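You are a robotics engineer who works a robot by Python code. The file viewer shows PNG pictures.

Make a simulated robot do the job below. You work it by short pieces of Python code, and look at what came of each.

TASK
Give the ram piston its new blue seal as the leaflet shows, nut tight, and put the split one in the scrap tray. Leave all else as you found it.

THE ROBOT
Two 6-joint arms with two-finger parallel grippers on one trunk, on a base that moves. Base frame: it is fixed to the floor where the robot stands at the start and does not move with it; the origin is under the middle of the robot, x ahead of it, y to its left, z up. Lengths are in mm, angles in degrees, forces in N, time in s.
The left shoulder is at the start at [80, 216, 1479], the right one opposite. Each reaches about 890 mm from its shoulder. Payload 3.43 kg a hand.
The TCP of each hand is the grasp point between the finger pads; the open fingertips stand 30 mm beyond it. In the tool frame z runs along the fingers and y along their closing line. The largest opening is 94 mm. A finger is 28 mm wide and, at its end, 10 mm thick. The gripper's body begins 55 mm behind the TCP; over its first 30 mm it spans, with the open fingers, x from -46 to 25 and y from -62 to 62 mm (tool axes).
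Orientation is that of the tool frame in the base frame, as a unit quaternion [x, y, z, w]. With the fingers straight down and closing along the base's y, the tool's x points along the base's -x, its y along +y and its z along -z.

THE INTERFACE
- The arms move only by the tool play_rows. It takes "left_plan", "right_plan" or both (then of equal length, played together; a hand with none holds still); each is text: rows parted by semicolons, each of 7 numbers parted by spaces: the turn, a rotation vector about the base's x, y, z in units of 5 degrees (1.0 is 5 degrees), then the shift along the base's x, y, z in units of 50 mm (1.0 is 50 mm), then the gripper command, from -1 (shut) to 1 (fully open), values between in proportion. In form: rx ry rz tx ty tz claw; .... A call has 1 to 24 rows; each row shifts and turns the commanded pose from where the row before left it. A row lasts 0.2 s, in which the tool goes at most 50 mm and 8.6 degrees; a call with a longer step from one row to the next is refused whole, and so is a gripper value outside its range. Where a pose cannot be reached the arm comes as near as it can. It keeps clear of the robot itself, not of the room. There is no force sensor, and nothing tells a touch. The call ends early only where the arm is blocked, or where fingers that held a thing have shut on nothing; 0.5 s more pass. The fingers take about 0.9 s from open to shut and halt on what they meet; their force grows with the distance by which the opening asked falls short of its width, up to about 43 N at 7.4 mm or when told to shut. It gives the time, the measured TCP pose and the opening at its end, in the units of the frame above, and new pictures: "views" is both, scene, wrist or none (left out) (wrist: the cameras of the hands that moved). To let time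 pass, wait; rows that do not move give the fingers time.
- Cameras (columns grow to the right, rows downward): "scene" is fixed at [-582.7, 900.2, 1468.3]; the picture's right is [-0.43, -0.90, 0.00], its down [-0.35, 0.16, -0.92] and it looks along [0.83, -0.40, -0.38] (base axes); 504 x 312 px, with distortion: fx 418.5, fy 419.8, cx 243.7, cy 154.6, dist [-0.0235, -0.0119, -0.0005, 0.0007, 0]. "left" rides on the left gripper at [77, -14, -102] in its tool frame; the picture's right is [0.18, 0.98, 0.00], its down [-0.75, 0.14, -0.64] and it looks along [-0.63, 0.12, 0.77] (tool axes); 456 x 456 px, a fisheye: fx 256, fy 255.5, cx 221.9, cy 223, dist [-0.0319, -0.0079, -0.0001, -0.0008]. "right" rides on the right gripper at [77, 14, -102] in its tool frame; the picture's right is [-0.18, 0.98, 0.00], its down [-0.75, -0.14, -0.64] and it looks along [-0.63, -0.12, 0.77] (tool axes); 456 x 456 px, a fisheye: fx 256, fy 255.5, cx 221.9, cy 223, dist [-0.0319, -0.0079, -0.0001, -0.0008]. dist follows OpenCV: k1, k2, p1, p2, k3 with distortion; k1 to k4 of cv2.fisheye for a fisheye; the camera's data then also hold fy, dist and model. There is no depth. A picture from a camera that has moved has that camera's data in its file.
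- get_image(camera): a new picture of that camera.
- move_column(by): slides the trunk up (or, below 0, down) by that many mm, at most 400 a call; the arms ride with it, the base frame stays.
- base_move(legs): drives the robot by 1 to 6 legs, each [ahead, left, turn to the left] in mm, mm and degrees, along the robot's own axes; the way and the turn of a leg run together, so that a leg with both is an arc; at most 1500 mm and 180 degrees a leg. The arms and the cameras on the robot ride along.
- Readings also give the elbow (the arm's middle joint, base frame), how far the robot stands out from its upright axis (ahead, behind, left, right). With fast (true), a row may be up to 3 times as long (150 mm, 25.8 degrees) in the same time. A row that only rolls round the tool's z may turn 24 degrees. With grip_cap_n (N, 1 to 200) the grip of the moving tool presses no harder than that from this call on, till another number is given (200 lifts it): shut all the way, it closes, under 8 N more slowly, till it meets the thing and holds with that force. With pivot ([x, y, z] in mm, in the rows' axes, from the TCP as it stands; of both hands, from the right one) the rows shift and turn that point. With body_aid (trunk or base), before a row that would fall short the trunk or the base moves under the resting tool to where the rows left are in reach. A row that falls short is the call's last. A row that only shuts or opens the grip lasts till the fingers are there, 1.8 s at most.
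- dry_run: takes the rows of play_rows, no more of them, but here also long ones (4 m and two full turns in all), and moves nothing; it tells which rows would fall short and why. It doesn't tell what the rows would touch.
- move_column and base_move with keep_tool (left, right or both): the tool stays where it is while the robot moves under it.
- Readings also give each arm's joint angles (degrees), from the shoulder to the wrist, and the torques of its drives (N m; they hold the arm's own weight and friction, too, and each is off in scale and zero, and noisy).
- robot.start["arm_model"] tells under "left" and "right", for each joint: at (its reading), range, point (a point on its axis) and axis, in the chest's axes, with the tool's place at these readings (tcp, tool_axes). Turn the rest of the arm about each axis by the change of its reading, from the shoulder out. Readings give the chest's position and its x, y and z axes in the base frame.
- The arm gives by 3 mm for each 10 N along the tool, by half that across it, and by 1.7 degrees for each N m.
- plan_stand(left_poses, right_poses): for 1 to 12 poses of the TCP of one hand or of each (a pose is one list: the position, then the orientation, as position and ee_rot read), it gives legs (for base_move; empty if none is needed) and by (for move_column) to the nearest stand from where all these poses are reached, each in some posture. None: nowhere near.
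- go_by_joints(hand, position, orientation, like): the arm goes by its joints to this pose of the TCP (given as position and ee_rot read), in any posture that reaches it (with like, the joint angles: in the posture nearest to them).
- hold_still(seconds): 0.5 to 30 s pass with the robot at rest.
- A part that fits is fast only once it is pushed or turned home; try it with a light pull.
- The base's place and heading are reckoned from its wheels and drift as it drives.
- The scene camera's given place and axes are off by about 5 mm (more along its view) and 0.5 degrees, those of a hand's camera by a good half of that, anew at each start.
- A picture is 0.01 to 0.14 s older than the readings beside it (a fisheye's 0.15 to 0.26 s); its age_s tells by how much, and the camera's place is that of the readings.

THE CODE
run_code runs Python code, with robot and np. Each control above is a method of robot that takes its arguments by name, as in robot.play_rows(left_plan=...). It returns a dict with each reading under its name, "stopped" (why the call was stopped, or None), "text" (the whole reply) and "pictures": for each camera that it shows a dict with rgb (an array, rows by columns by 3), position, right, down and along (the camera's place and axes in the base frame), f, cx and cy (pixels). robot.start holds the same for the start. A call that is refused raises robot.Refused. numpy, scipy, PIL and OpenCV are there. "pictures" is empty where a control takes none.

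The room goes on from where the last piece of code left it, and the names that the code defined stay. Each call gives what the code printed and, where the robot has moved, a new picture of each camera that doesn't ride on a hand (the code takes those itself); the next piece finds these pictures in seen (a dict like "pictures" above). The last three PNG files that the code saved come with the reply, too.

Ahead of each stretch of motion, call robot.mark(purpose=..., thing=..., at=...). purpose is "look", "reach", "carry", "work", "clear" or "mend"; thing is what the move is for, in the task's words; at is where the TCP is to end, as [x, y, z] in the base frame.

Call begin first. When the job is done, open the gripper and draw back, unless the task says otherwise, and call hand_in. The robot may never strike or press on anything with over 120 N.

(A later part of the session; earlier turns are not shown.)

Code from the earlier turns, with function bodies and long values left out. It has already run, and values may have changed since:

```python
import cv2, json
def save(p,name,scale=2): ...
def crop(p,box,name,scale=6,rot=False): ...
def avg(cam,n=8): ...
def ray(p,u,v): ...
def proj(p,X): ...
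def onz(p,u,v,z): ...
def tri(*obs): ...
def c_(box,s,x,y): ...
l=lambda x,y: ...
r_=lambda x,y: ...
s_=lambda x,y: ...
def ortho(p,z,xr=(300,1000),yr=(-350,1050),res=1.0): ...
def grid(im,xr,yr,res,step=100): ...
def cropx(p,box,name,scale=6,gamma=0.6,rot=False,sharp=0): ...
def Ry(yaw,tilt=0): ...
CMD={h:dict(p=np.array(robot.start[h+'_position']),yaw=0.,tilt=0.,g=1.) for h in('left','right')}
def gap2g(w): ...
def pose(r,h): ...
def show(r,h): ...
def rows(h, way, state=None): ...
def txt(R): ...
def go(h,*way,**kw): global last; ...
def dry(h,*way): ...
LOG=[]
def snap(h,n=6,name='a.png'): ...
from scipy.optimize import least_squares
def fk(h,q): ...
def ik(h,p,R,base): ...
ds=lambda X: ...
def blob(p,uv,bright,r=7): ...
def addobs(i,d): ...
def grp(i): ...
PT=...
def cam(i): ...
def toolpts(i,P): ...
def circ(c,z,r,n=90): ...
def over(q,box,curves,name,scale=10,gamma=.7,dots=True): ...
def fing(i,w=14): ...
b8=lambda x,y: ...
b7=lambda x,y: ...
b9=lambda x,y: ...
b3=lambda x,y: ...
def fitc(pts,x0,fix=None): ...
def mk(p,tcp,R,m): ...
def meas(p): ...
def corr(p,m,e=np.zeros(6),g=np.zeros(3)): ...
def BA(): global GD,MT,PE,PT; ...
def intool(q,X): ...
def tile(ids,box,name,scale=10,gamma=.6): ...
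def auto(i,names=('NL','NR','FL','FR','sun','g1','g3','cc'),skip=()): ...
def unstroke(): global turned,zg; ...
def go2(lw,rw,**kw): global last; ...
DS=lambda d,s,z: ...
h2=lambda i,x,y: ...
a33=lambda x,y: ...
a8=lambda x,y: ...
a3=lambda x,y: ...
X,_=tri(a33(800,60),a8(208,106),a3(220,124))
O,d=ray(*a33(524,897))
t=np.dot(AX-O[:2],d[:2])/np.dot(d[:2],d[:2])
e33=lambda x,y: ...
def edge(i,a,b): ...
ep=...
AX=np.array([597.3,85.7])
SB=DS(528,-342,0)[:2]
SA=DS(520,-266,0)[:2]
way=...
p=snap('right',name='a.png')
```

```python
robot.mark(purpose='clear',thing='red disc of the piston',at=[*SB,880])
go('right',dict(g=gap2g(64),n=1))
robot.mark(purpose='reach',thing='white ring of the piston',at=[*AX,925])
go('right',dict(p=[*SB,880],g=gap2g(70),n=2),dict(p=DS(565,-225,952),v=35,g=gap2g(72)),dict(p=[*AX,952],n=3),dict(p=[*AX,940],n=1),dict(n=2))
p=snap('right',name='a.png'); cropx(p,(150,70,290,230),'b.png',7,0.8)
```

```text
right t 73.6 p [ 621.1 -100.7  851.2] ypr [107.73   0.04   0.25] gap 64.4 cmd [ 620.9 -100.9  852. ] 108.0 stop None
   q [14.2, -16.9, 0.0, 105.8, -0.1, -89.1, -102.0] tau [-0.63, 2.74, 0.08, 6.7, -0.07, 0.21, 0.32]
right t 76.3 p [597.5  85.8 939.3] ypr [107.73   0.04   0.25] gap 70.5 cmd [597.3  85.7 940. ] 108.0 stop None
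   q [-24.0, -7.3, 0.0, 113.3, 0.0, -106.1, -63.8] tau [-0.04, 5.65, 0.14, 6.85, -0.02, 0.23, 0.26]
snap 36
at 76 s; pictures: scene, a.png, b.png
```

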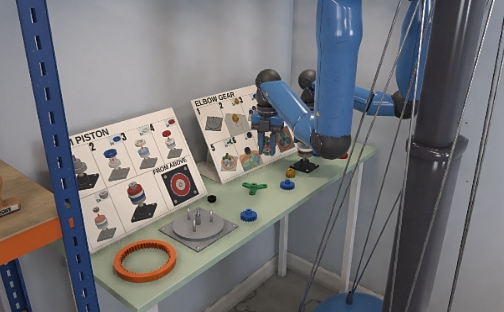

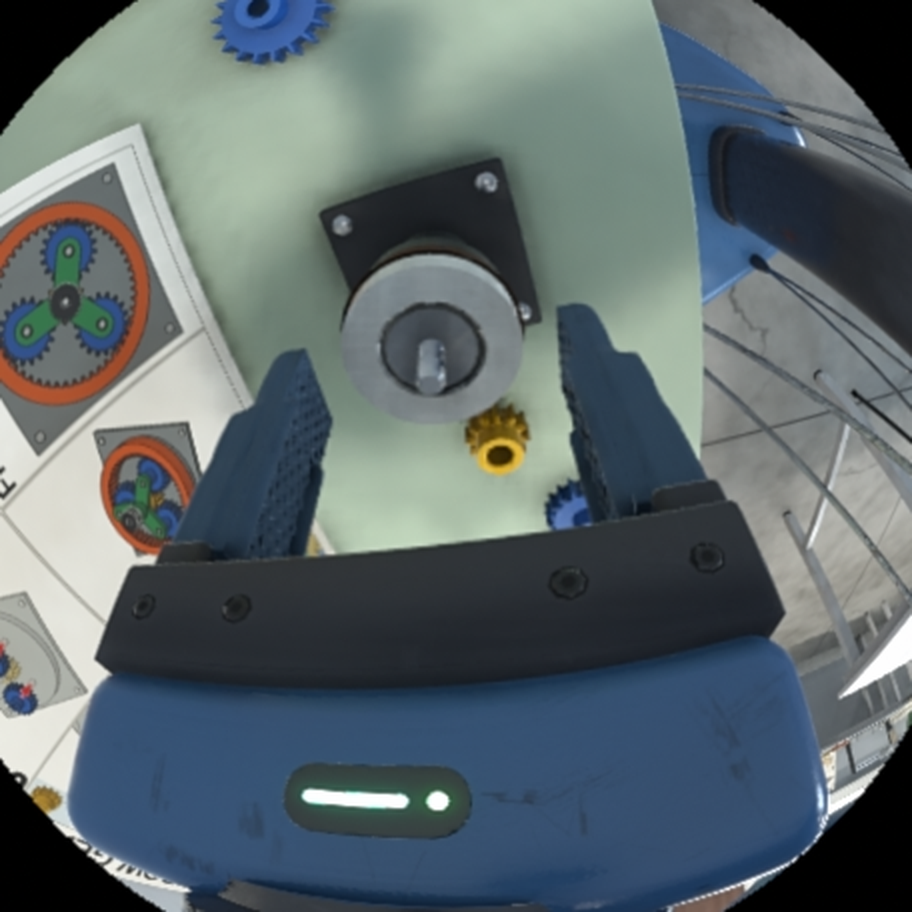

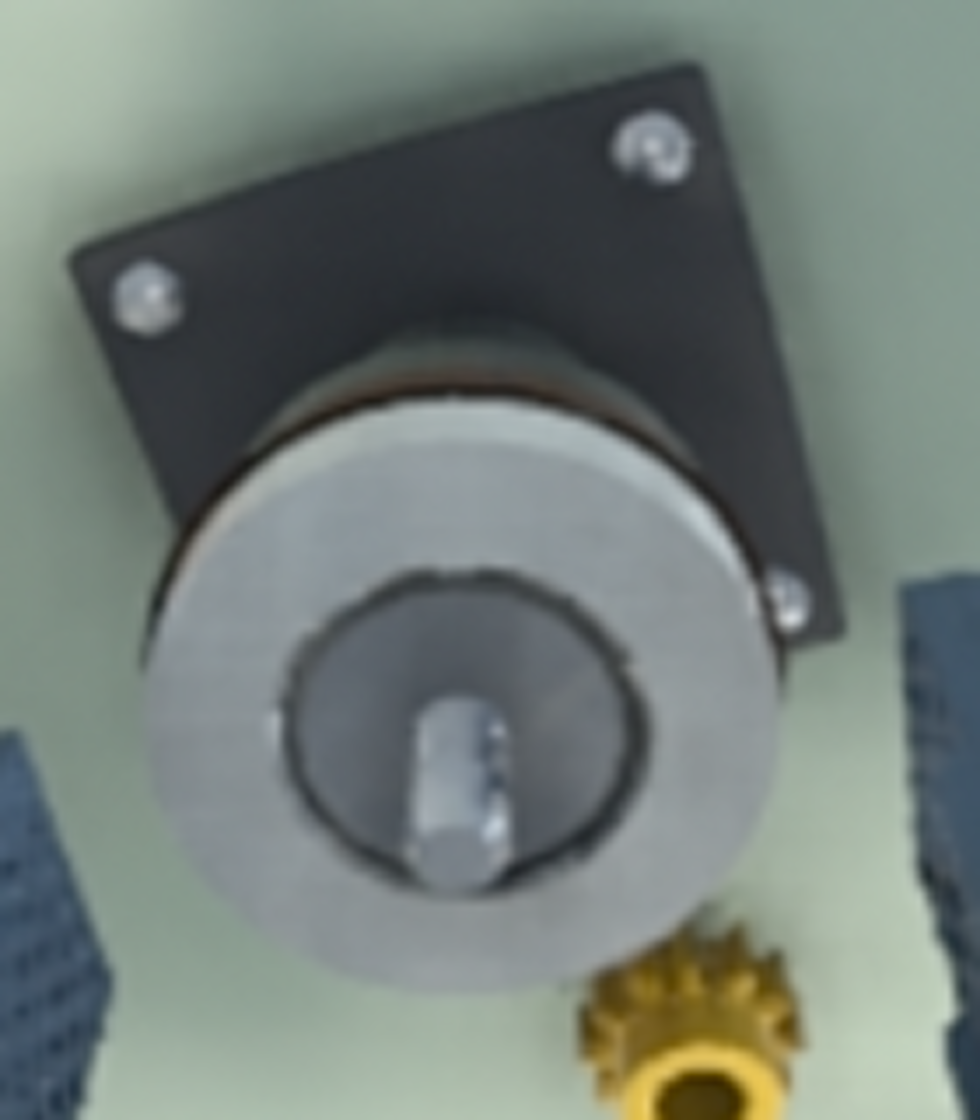

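```python
from scipy.ndimage import gaussian_filter1d as gf
def edges(q,P,T,rng=3.0,minstr=4):
    # subpixel edge points near projected 3D points P with tangents T
    img=q['rgb'].astype(np.float32); u=proj(q,P); t=proj(q,P+T*.1)-u; t/=np.linalg.norm(t,axis=1)[:,None]; n=np.c_[-t[:,1],t[:,0]]
    s=np.arange(-rng-2,rng+2.01,.1); pr=0
    for o in(-1,0,1):
        G=(u[:,None]+o*t[:,None]+s[None,:,None]*n[:,None]).astype(np.float32); pr=pr+cv2.remap(img,G[...,0],G[...,1],cv2.INTER_CUBIC)/3
    g=np.linalg.norm(gf(pr,6,axis=1,order=1),axis=2)*10; g[:,np.abs(s)>rng]=0; k=g.argmax(1); ok=(g.max(1)>minstr)&(np.abs(s[k])<rng-.15)
    return u+s[k][:,None]*n,n,ok
def arc(c,z,r,a0,a1,n=20):
    a=np.radians(np.linspace(a0,a1,n)); return np.c_[c[0]+r*np.cos(a),c[1]+r*np.sin(a),np.full(n,z)],np.c_[-np.sin(a),np.cos(a),0*a]
PL=np.array([597.2,85.8,23.8,40.])
def plate(q,PLp=None,sel=None):
    x,y,a,hw=PL if PLp is None else PLp; P=[];T=[]
    for k in range(4):
        b=np.radians(a+90*k); n=np.array([np.cos(b),np.sin(b),0]); t=np.array([-n[1],n[0],0])
        z=820.7 if np.dot(q['position']-[*AX,0],n)>40 else 826.7
        for s in np.linspace(-35,35,15): P.append(np.array([x,y,z])+n*hw+t*s);T.append(t)
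    P=np.array(P);T=np.array(T)
    if sel is None:
        sel=np.ones(len(P),bool)
        for z in (871,893,913,q['T'][2]-21):
            X=q['position']+(P-q['position'])*((z-q['position'][2])/(P[:,2]-q['position'][2]))[:,None]; sel&=np.linalg.norm(X[:,:2]-AX,axis=1)>33
        sel&=proj(q,P)[:,1]<146
    return P[sel],T[sel],sel
def loc(i,circles=(),pts=(),pr=True):
    p=LOG[i]; m=MT[p['hand']]; e=np.zeros(6)
    for rng in (5,2):
        q=corr(p,m,e); P,T,_=plate(q)
        for c in circles:
            a,b=arc(*c); P=np.r_[P,a];T=np.r_[T,b]
        U,N,ok=edges(q,P,T,rng); ob=list(pts)
        for k in('sun','g3'):
            u=proj(q,PT[k])[0]
            if 3<u[1]<265:
                o=blob(p,u,False,10)
                if o is not None and np.linalg.norm(o-u)<rng*.6: ob.append((PT[k],o))
        def f(e):
            q=corr(p,m,e); return np.r_[((proj(q,P)-U)*N).sum(1)[ok]/.5,np.ravel([(proj(q,X)[0]-u)/.25 for X,u in ob]),e[:3]/.8,e[3:]/.12]
        s=least_squares(f,e,loss='soft_l1'); e=s.x
    PE[i]=e; q=cam(i)
    if pr: print(i,'T',q['T'].round(2),'zaxis',q['R'].apply([0,0,1]).round(4),'e',e.round(2),'rms %.2f'%(s.fun[:ok.sum()].std()*.5),len(ob),'axis in tool',intool(q,[*AX,q['T'][2]-25]))
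    return q
for i in (7,9,12,30,33,34,36): loc(i)
ST=[*AX,921.2]
loc(33,pts=[(ST,c_((160,70),9,524,897))]);loc(34,pts=[(ST,c_((150,80),7,473,838))]);q=loc(36,pts=[(ST,c_((150,70),7,458,858))])
over(q,(150,70,290,230),[plate(q)[0],circ(AX,903,28),circ(AX,903,15),circ(AX,921.2,3.3,20),circ(AX,903,4,20),circ(AX,893,29.5)],'a.png',7,.8)
```

```text
7 T [599.46  80.78 973.86] zaxis [ 0.0064 -0.0006 -1.    ] e [ 0.28 -0.03  1.14  0.03  0.05  0.04] rms 0.22 2 axis in tool [ 5.1 -1.9 25. ]
9 T [597.65  82.94 968.47] zaxis [-0.0031 -0.0021 -1.    ] e [ 0.04  0.02  0.7  -0.01 -0.04 -0.03] rms 0.25 2 axis in tool [-0.8 -2.7 25. ]
12 T [597.95  85.46 947.07] zaxis [-0.0058 -0.0032 -1.    ] e [-0.28  0.31  0.37  0.01 -0.01 -0.01] rms 0.28 2 axis in tool [-0.6 -0.2 25. ]
30 T [597.87  85.32 957.33] zaxis [-0.0081 -0.0011 -1.    ] e [-0.07 -0.26  2.29 -0.02  0.01 -0.01] rms 0.11 0 axis in tool [-0.5 -0.  25. ]
33 T [597.    84.43 970.47] zaxis [-0.001   0.0021 -1.    ] e [-0.35  1.17  1.06  0.01 -0.    0.05] rms 0.19 2 axis in tool [-1.1 -0.7 25. ]
34 T [597.    85.99 935.62] zaxis [-0.0023 -0.0021 -1.    ] e [ 0.26  1.62  1.78 -0.01 -0.04 -0.02] rms 0.17 1 axis in tool [ 0.3 -0.3 25. ]
36 T [595.65  86.42 941.09] zaxis [-0.0038 -0.0016 -1.    ] e [-0.99  1.59  2.34 -0.02 -0.01  0.  ] rms 0.18 1 axis in tool [ 1.2 -1.5 25. ]
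33 T [597.07  84.46 970.47] zaxis [-0.0013  0.002  -1.    ] e [-0.28  1.19  1.07 -0.    0.02  0.04] rms 0.19 3 axis in tool [-1.1 -0.6 25. ]
34 T [597.12  85.46 934.85] zaxis [-0.0035  0.0033 -1.    ] e [ 0.39  1.09  1.01  0.3   0.03 -0.02] rms 0.28 2 axis in tool [-0.1 -0.3 25. ]
36 T [595.82  86.17 940.42] zaxis [-0.0053  0.0011 -1.    ] e [-0.81  1.34  1.67  0.13  0.08  0.01] rms 0.26 2 axis in tool [ 1.  -1.4 25. ]
at 76 s; pictures: a.png
```

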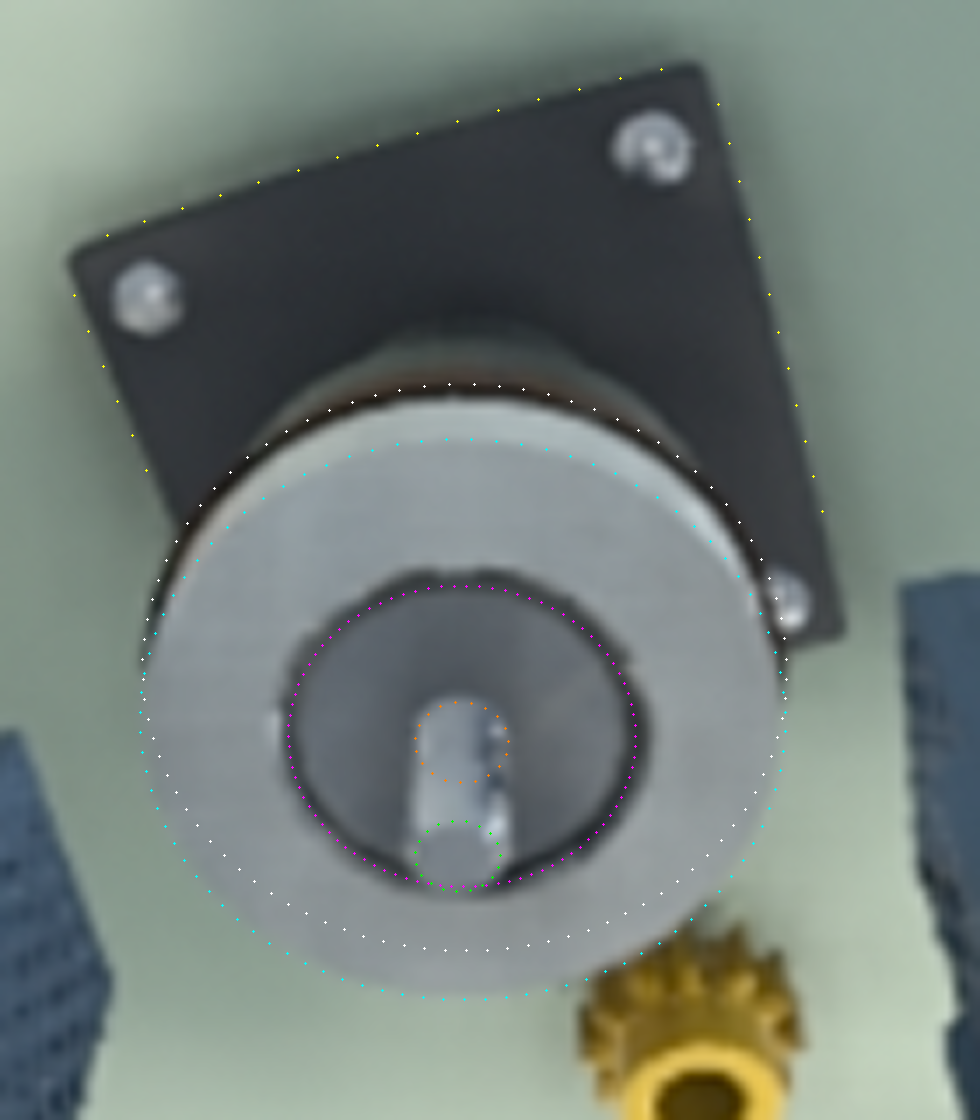

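```python
p=snap('right',name='a.png'); loc(len(LOG)-1)
last=robot.hold_still(seconds=0.5); show(last,'right')
p=snap('right',name='a.png'); q=loc(len(LOG)-1)
over(q,(150,70,290,230),[plate(q)[0],circ(AX,903,28),circ(AX,903,15),circ(AX,921.2,3.3,20),circ(AX,903,4,20),circ(AX,893,29.5)],'a.png',7,.8)
```

```text
snap 37
37 T [595.65  86.43 941.04] zaxis [-0.0038 -0.0015 -1.    ] e [-0.98  1.6   2.29 -0.01 -0.01  0.  ] rms 0.17 1 axis in tool [ 1.2 -1.5 25. ]
right t 76.8 p [597.5  85.9 939.4] ypr [107.73   0.04   0.25] gap 70.5 cmd [597.3  85.7 940. ] 108.0 stop None
   q [-24.0, -7.4, 0.0, 113.3, 0.0, -106.1, -63.9] tau [-0.63, 5.66, 0.02, 6.74, -0.12, 0.16, 0.31]
snap 38
38 T [595.94  86.33 940.86] zaxis [-0.0038 -0.0012 -1.    ] e [-0.74  1.39  2.05 -0.01 -0.   -0.  ] rms 0.19 1 axis in tool [ 1.  -1.2 25. ]
at 77 s; pictures: scene, a.png
```

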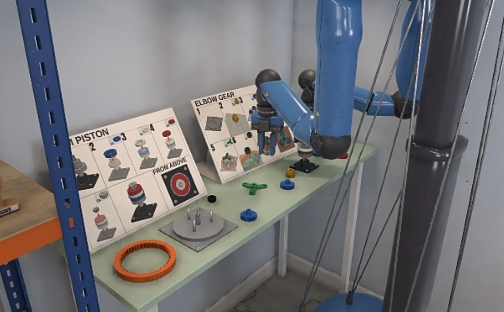

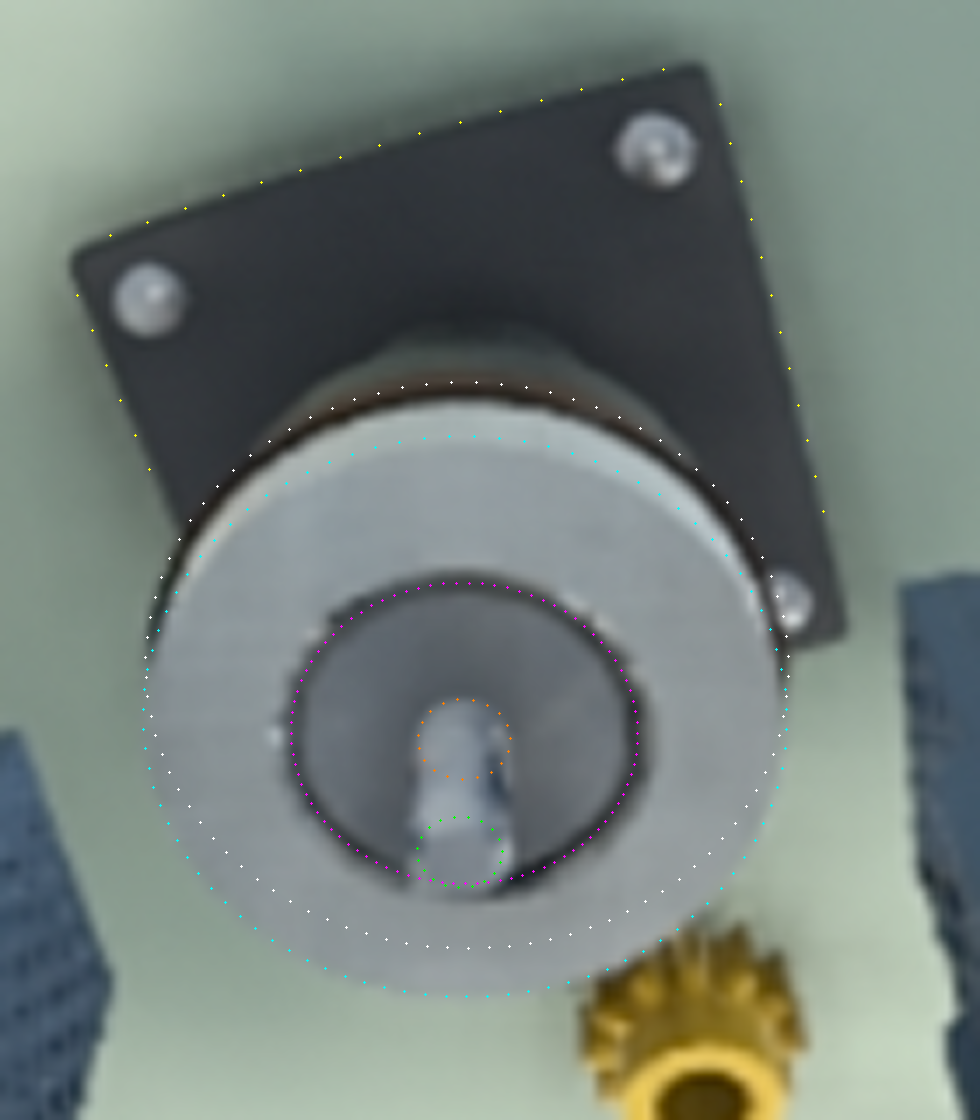

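```python
PL[3]=39.8
for i in (33,34): loc(i,circles=[(AX,913,25.9,0,360,40)])
loc(38,circles=[(AX,903,27.9,0,200,24),(AX,893,27.9,220,350,16)])
CMD['right']['p']=np.array([596.2,85.9,939.8])
robot.mark(purpose='reach',thing='white ring of the piston',at=[*AX,925])
go('right',dict(p=[*AX,925],g=gap2g(64),n=3),dict(g=-1,n=1))
p=snap('right',name='a.png'); q=loc(len(LOG)-1)
over(q,(150,80,290,240),[plate(q)[0],circ(AX,903,28),circ(AX,903,15),circ(AX,921.2,3.3,20),circ(AX,903,4,20),circ(AX,893,29.5)],'b.png',7,.8)
```

```text
33 T [597.11  84.56 970.08] zaxis [-0.0015  0.0026 -1.    ] e [-0.23  1.3   0.67  0.03  0.03  0.03] rms 0.26 2 axis in tool [-1.  -0.5 25. ]
34 T [597.04  85.96 934.53] zaxis [-0.003   0.0014 -1.    ] e [ 0.3   1.59  0.68  0.19 -0.   -0.01] rms 0.29 1 axis in tool [ 0.4 -0.2 25. ]
38 T [595.87  86.09 940.45] zaxis [-0.0034  0.0026 -1.    ] e [-0.81  1.14  1.63  0.21 -0.03 -0.  ] rms 0.23 1 axis in tool [ 0.9 -1.3 25. ]
right t 78.8 p [598.6  85.8 925.2] ypr [107.73   0.04   0.25] gap 53.5 cmd [597.3  85.7 925. ] 108.0 stop None
   q [-23.8, -7.5, 0.0, 110.7, 0.1, -103.4, -64.0] tau [-0.28, 6.01, 0.09, 6.42, -0.12, 0.15, 0.29]
snap 39
39 T [597.16  86.84 925.02] zaxis [-0.0031 -0.0017 -1.    ] e [ 0.36  0.82  0.68 -0.02 -0.04 -0.03] rms 0.14 1 axis in tool [ 1.1  0.1 25. ]
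at 79 s; pictures: scene, a.png, b.png
```

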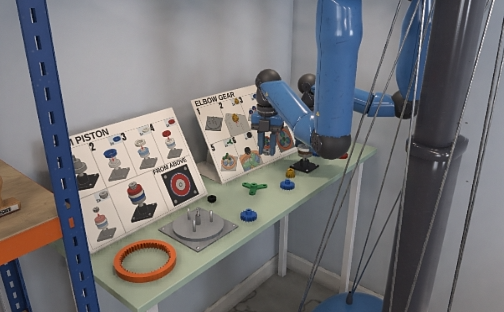

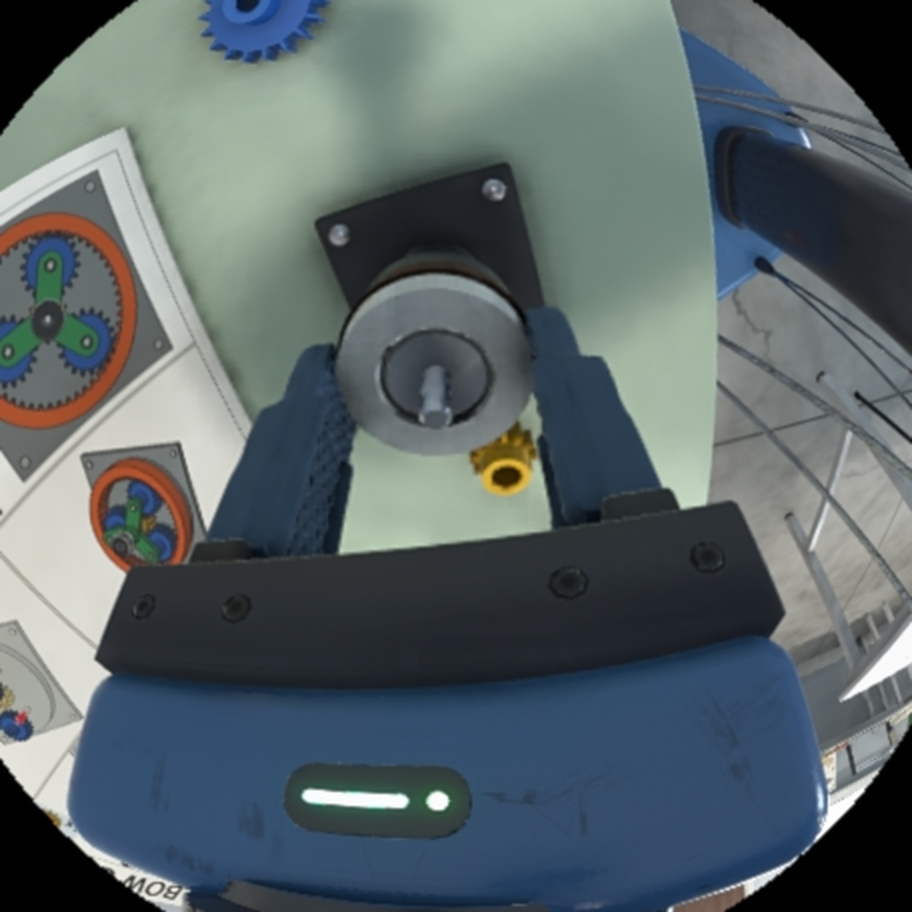

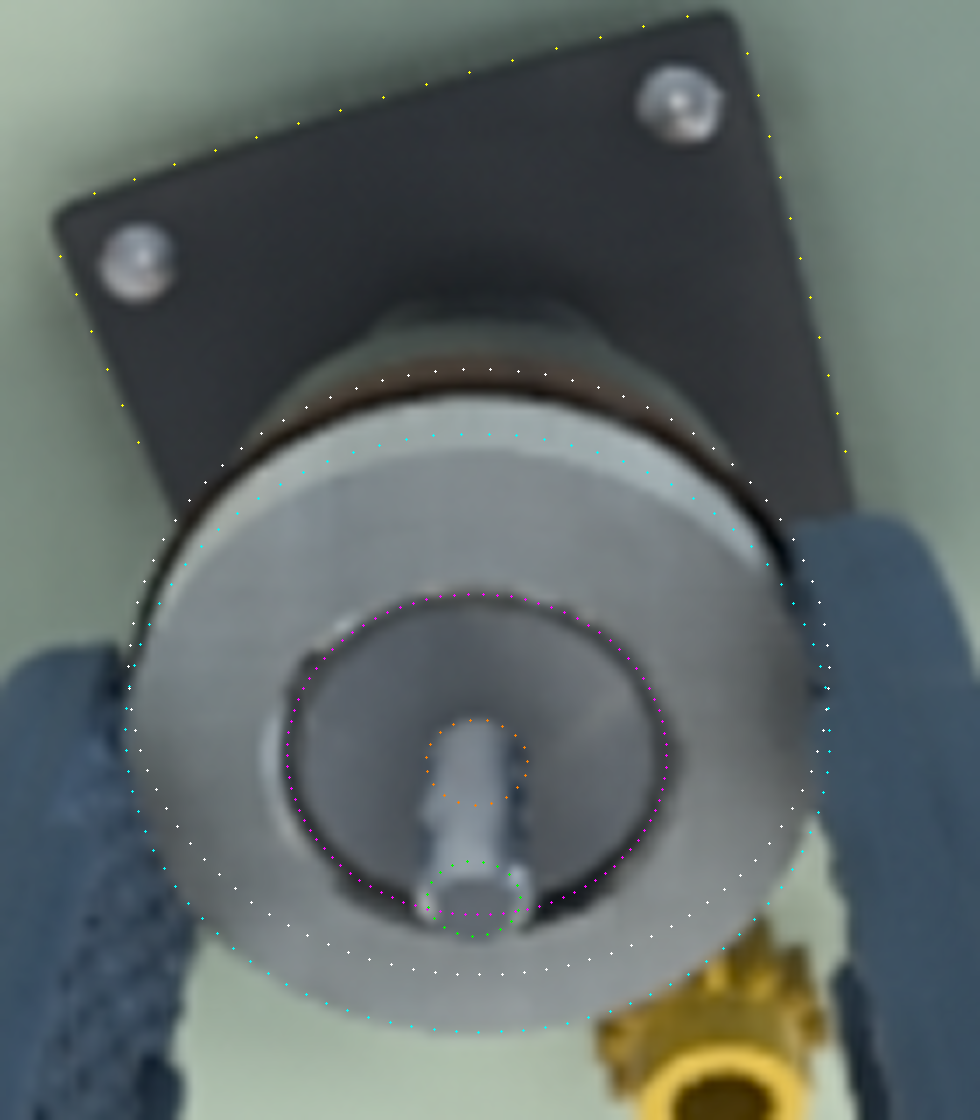

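```python
robot.mark(purpose='carry',thing='white ring of the piston',at=[*SA,852])
go('right',dict(p=[*AX,937],n=3),dict(p=[*AX,961],n=2),dict(p=DS(555,-232,957),v=28),dict(p=[*SA,880],v=35),dict(p=[*SA,858],n=2),dict(p=[*SA,852.2],n=2),dict(n=1))
p=snap('right',name='a.png')
tile([39,len(LOG)-1],(150,80,290,240),'b.png',6,.8)
```

```text
right t 82.1 p [584.4 -35.1 852.3] ypr [107.73   0.04   0.25] gap 53.5 cmd [583.1 -34.6 852.2] 108.0 stop None
   q [-3.7, -19.8, 0.0, 108.0, 0.0, -88.5, -84.1] tau [-0.28, 2.5, -0.09, 6.75, -0.07, 0.11, 0.27]
snap 40
at 82 s; pictures: scene, a.png, b.png
```

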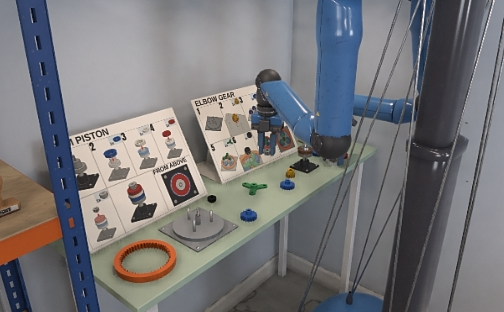

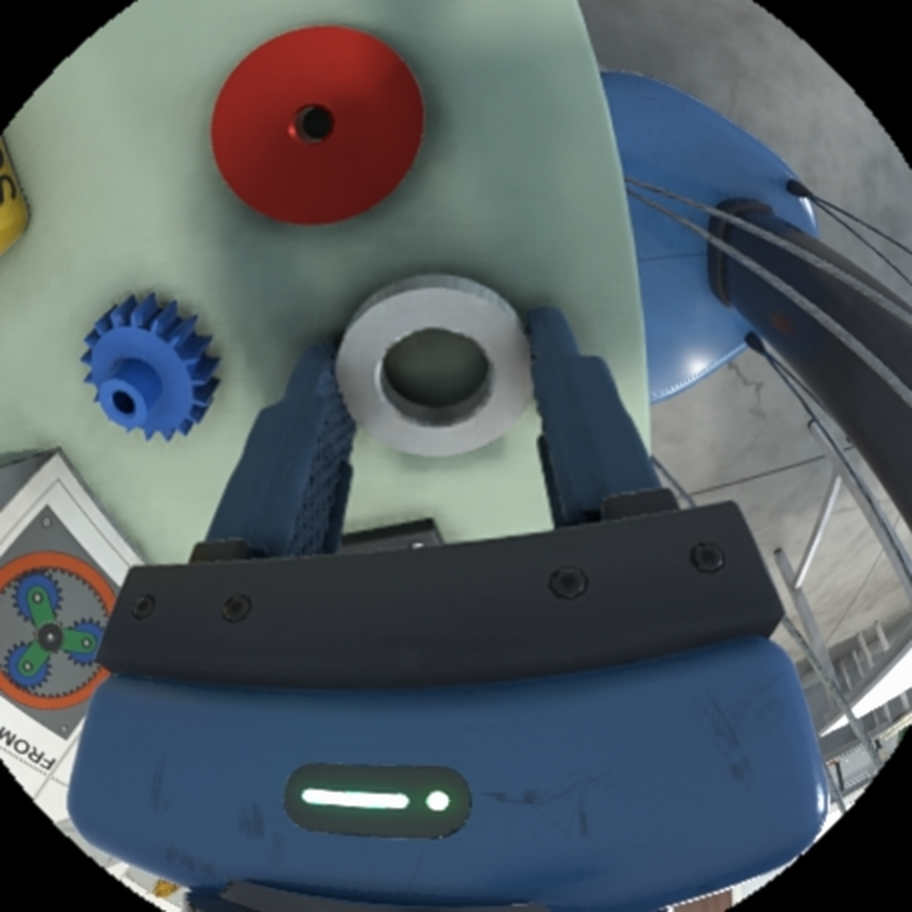

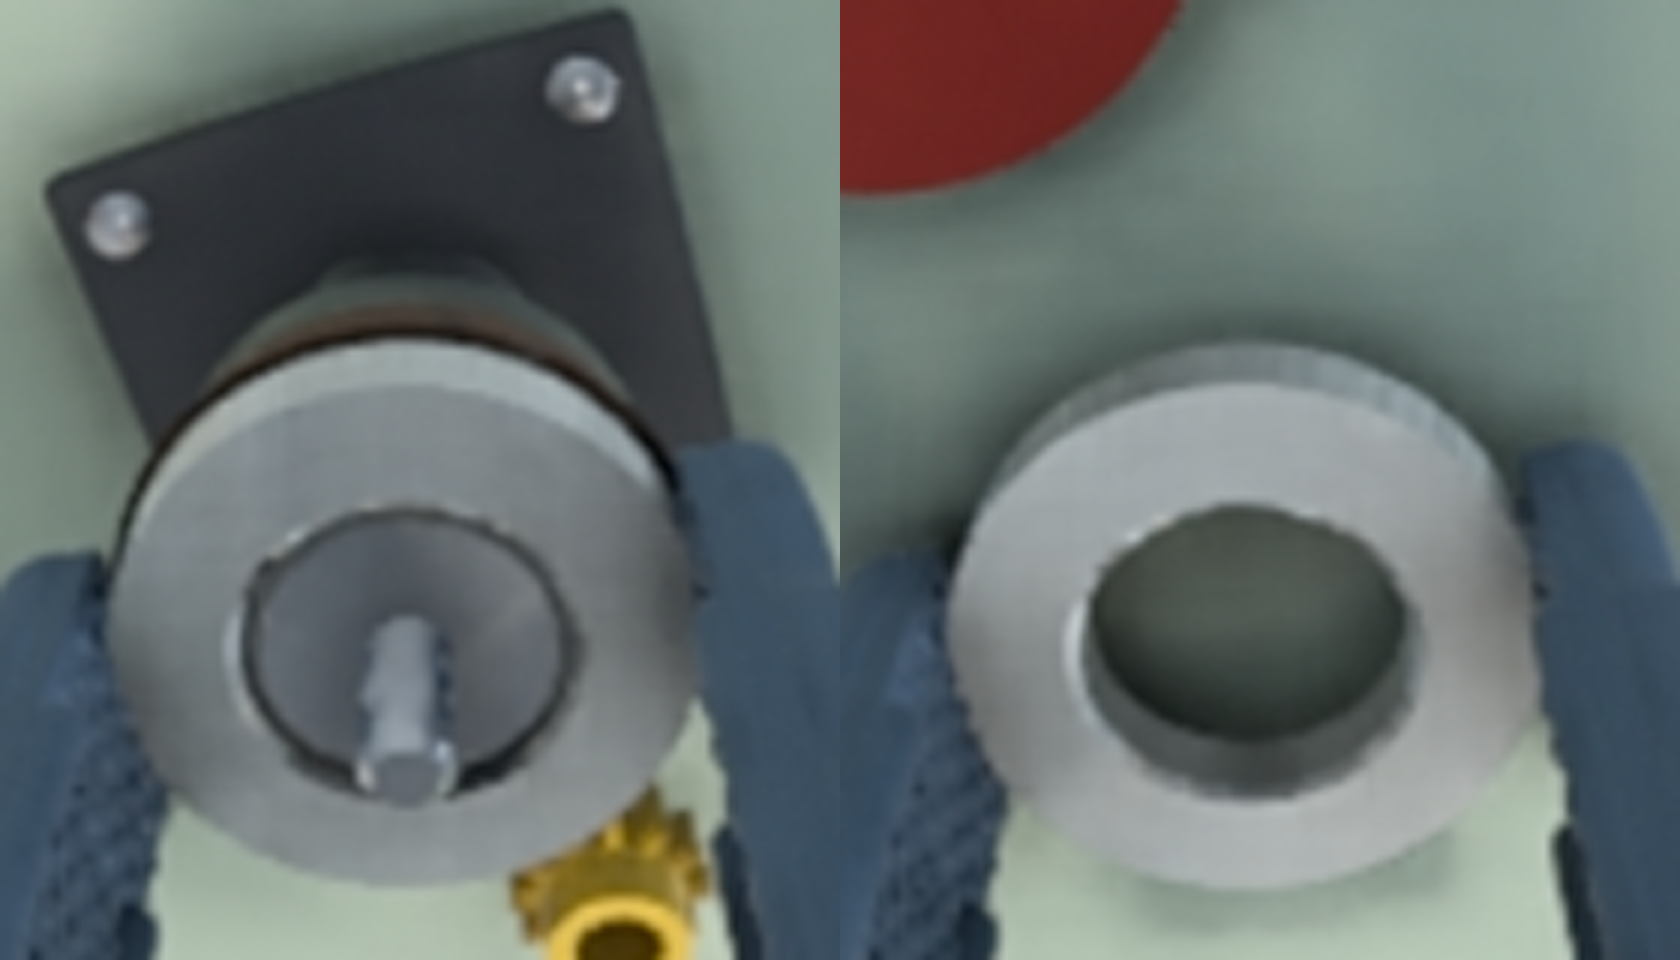

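```python
robot.mark(purpose='clear',thing='white ring of the piston',at=[*SA,880])
go('right',dict(g=gap2g(66),n=1))
robot.mark(purpose='reach',thing='split seal',at=[*AX,915])
CMD['right']['p'][1]+=0.5
go('right',dict(p=[*SA,890],g=gap2g(74),n=2),dict(p=DS(558,-222,945),v=30),dict(p=[*AX,943],n=3),dict(p=[*AX,932],n=1),dict(n=2))
p=snap('right',name='a.png'); q=loc(len(LOG)-1)
over(q,(150,70,290,230),[plate(q)[0],circ(AX,903,14.5),circ(AX,921.2,3.3,20),circ(AX,903,4,20),circ(AX,893,29)],'b.png',7,.7)
```

```text
right t 82.9 p [584.3 -34.5 851.3] ypr [107.73   0.04   0.25] gap 66.3 cmd [583.1 -34.6 852.2] 108.0 stop None
   q [-3.9, -19.8, 0.0, 108.0, 0.0, -88.5, -83.9] tau [-0.45, 1.98, 0.2, 6.62, -0.08, 0.14, 0.29]
right t 85.2 p [598.5  84.3 932.8] ypr [107.66   0.11   0.35] gap 74.5 cmd [597.3  85.7 932. ] 108.0 stop None
   q [-23.5, -7.3, 0.0, 111.8, 0.0, -104.8, -64.3] tau [-0.13, 6.77, 0.05, 6.49, -0.01, 0.22, 0.25]
snap 41
41 T [598.54  85.44 932.67] zaxis [-0.0042 -0.0032 -1.    ] e [ 0.6   2.11  0.49 -0.01 -0.04 -0.04] rms 0.12 1 axis in tool [-0.7  1.  25. ]
at 85 s; pictures: scene, a.png, b.png
```

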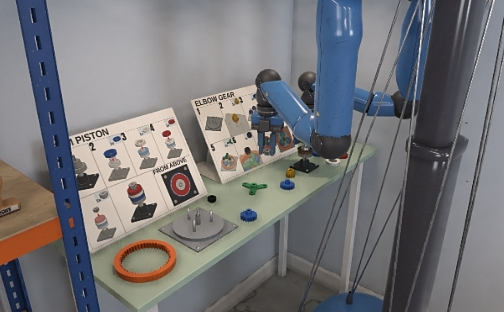

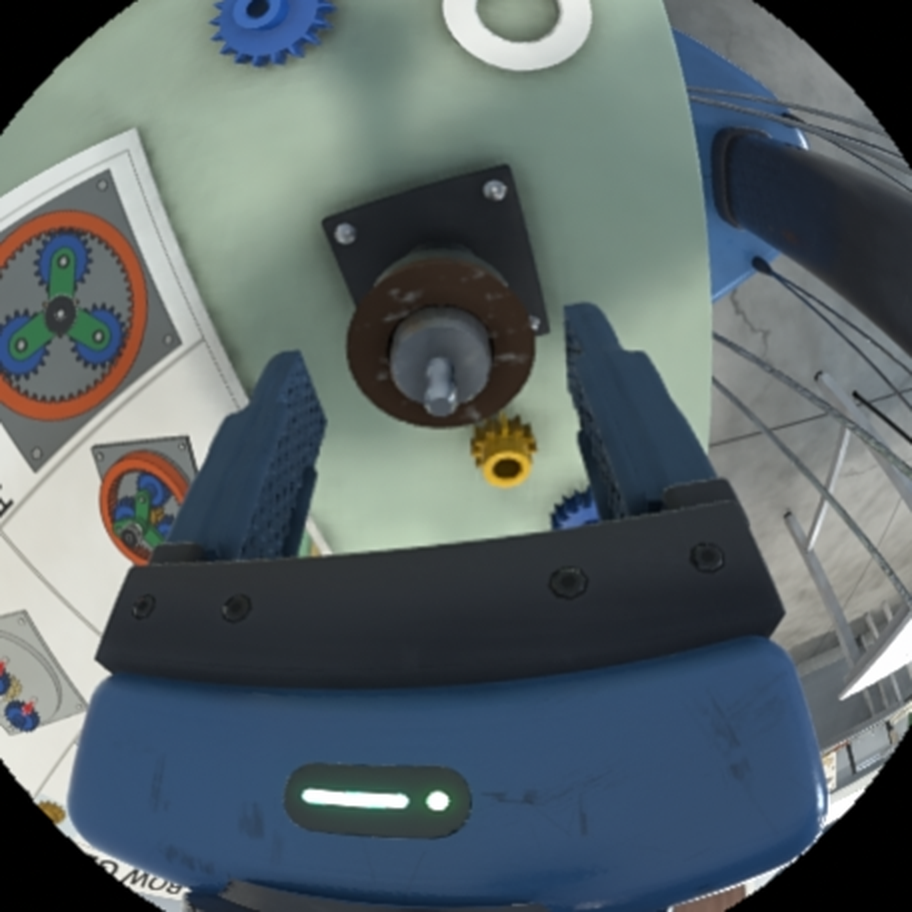

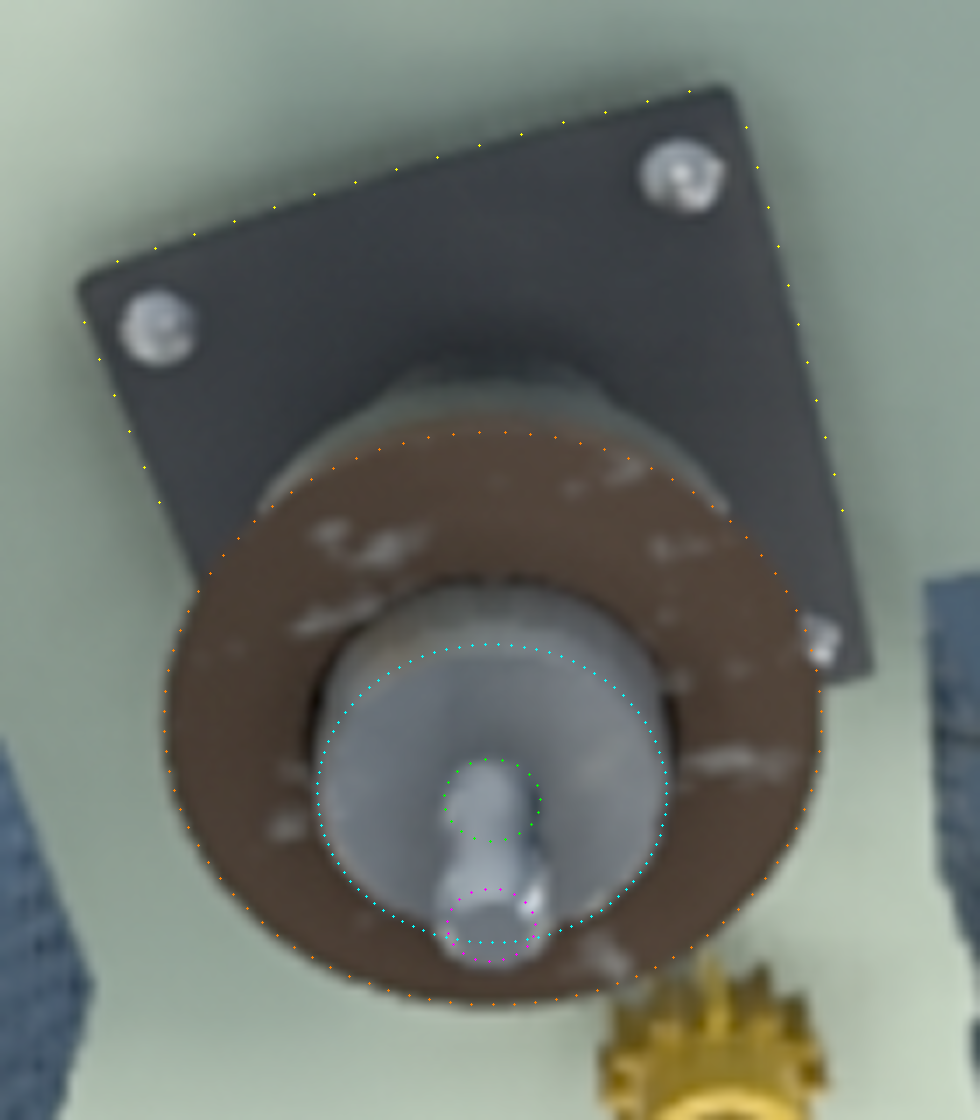

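```python
q=loc(41,circles=[(AX,893,29.2,0,170,24)],pts=[(ST,c_((150,70),7,492,934))])
CMD['right']['p']=np.array([598.3,85.2,932.3])
robot.mark(purpose='reach',thing='split seal',at=[*AX,915])
go('right',dict(p=[*AX,914.8],g=gap2g(66),n=3),dict(g=-1,n=1))
p=snap('right',name='a.png'); q=loc(len(LOG)-1)
t8=lambda x,y:(cam(8),)+c_((125,80),7,x,y); t3=lambda x,y:(cam(3),)+c_((165,135),8,x,y)
X,e=tri(t8(603,140),t3(560,135),h2(35,111,440)); print('tray NL',X,e,ds(X)); zt=X[2]
for n,a,b in[('NR',(35,245),(62,213)),('NL',(603,140),(560,135)),('FL',(666,625),(612,500)),('FR',(228,684),(216,558))]:
    print(n,ds(onz(*t8(*a),zt)),ds(onz(*t3(*b),zt)))
print('seal',ds(onz(*t8(738,795),830.5)),onz(*t8(738,795),830.5),onz(*t3(677,630),830.5))
print('foot corner',ds(onz(*t8(970,865),824)),'back edge',ds(onz(*t8(700,955),820.5)),ds(onz(*t3(135,815),820.5)))
cropx(LOG[13],(380,250,456,345),'b.png',10,.7)
cropx(LOG[6],(60,0,330,290),'c.png',4,.9)
```

```text
41 T [598.62  85.12 932.36] zaxis [-0.0051 -0.0001 -1.    ] e [ 0.68  1.79  0.19  0.17  0.01 -0.04] rms 0.16 2 axis in tool [-0.9  1.  25. ]
right t 87.3 p [598.1  85.5 912.9] ypr [107.57  -0.41   0.02] gap 56.2 cmd [597.3  85.7 914.8] 108.0 stop None
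   q [-23.6, -7.9, 0.0, 109.0, 0.2, -101.0, -64.1] tau [-0.54, 5.67, 0.03, 6.64, -0.1, 0.28, 0.32]
snap 42
42 T [597.09  86.21 913.47] zaxis [-0.0002  0.0061 -1.    ] e [-0.12  1.45  0.99 -0.02 -0.04  0.02] rms 0.16 1 axis in tool [ 0.7 -0.  25. ]
tray NL [722.1 -79.2 842. ] [0.4, 0.9, 0.5] [ 629.4 -362.8  842. ]
NR [ 631.5 -450.9  842. ] [ 627.5 -450.8  842. ]
NL [ 630.  -362.8  842. ] [ 628.2 -363.1  842. ]
FL [ 743.  -363.4  842. ] [ 741.6 -364.2  842. ]
FR [ 744.6 -450.6  842. ] [ 742.9 -451.8  842. ]
seal [ 819.  -352.8  830.5] [891.73094574   6.18712162 830.5       ] [893.01462033   6.21710488 830.5       ]
foot corner [ 869.3 -295.1  824. ] back edge [ 908.2 -367.2  820.5] [ 904.9 -518.6  820.5]
at 87 s; pictures: scene, a.png, b.png, c.png
```

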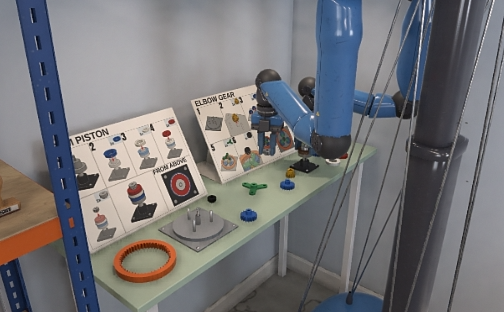

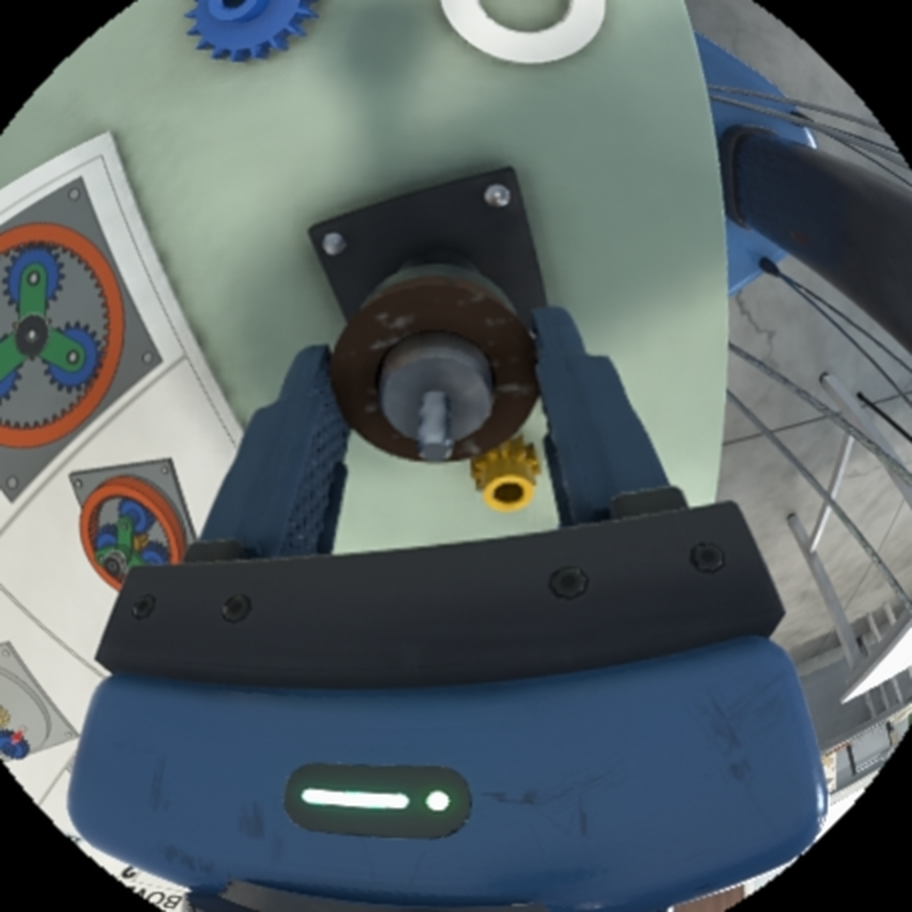

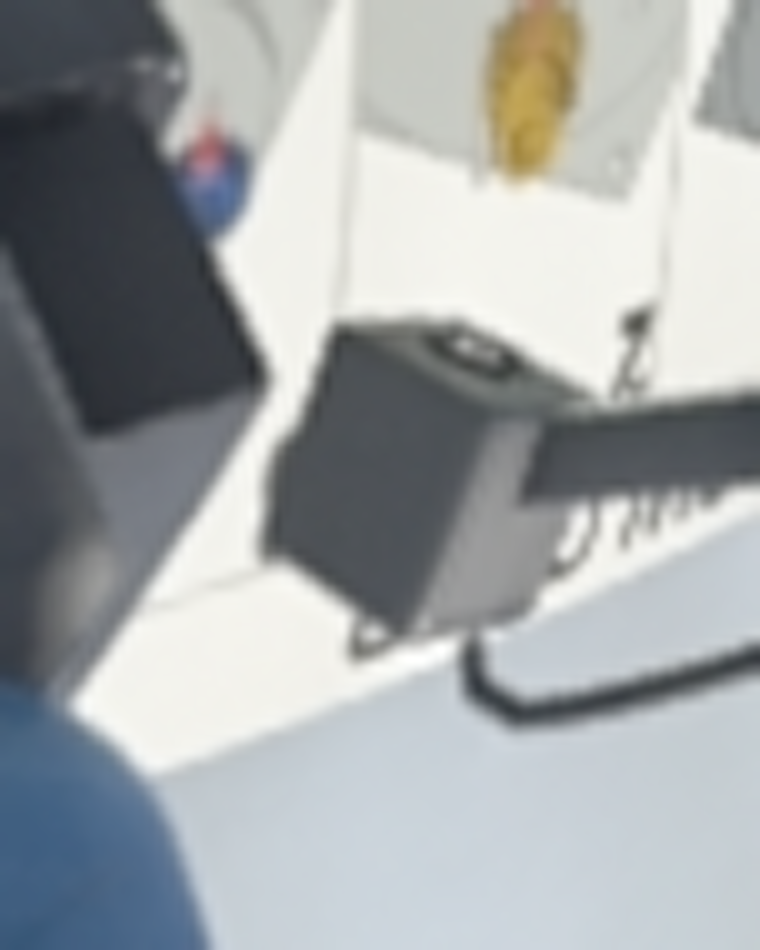

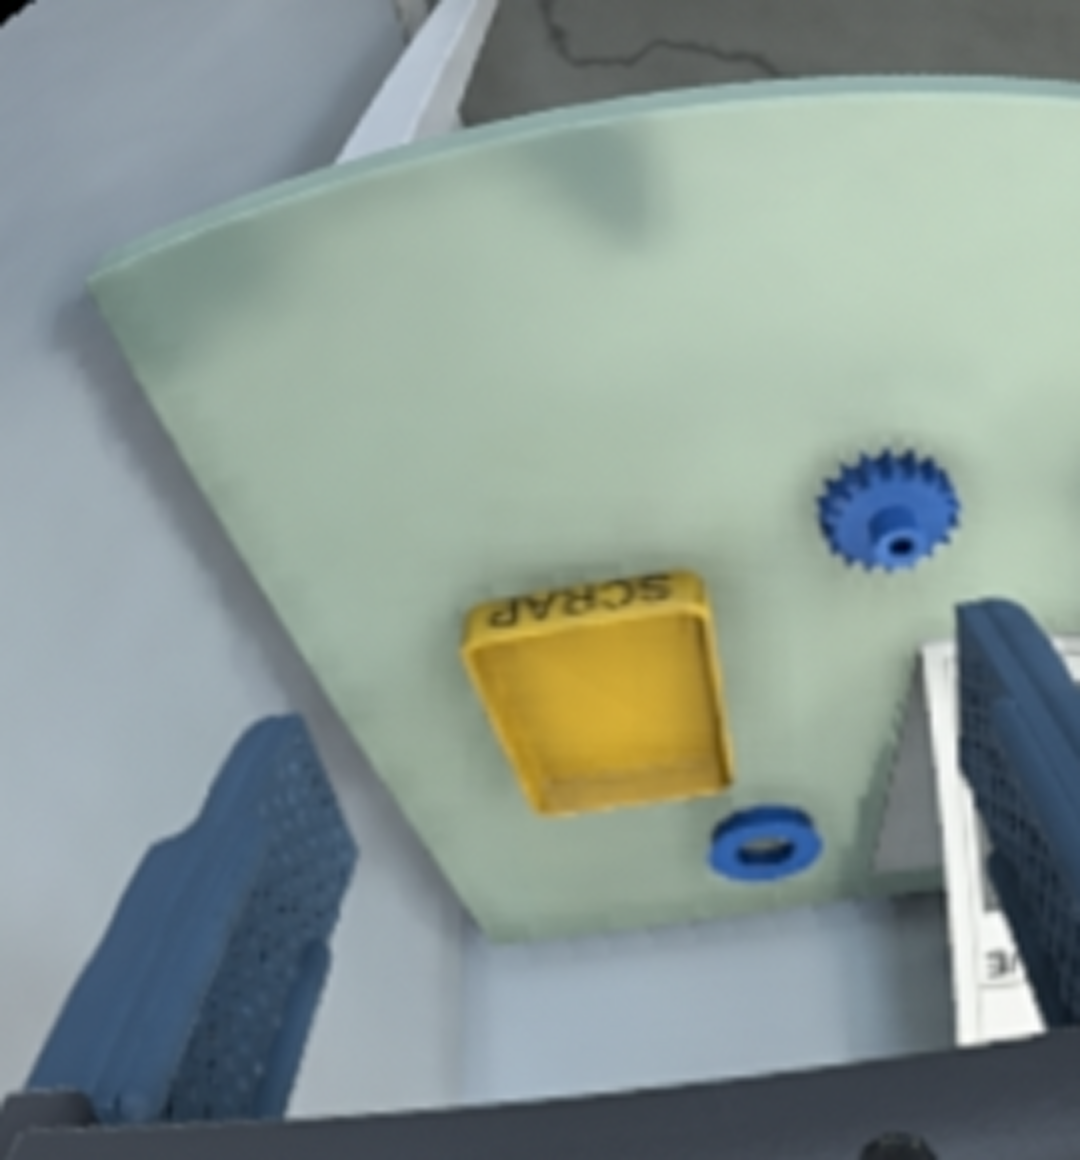

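```python
CMD['right']['p'][2]=914.0
TR=DS(686.5,-404,0)[:2]
way=[dict(p=[*AX,936],n=4),dict(p=[*AX,960],n=2),dict(p=DS(600,-235,957),yaw=106,v=28),dict(p=DS(672,-385,905),yaw=101,v=40),dict(p=[*TR,885],yaw=100,n=2),dict(n=2)]
robot.mark(purpose='carry',thing='split seal to the scrap tray',at=[*TR,855])
go('right',*way)
p=snap('right',name='a.png'); i=len(LOG)-1; q=cam(i)
over(q,(0,0,456,300),[np.array([DS(629,-363,842),DS(744,-363,842),DS(744,-451,842),DS(629,-451,842),DS(629,-363,842)]),circ([892,6],830.5,29),circ(TR,824,29)],'b.png',3,.8,dots=False)
```

```text
right t 91.0 p [790.4 -95.1 886. ] ypr [99.66 -0.09  0.07] gap 56.2 cmd [791. -94. 885.] 100 stop None
   q [15.6, 9.5, 0.0, 84.5, 0.0, -94.1, -95.4] tau [-0.59, 11.56, 0.22, 7.1, -0.09, 0.11, 0.37]
snap 43
at 91 s; pictures: scene, a.png, b.png
```

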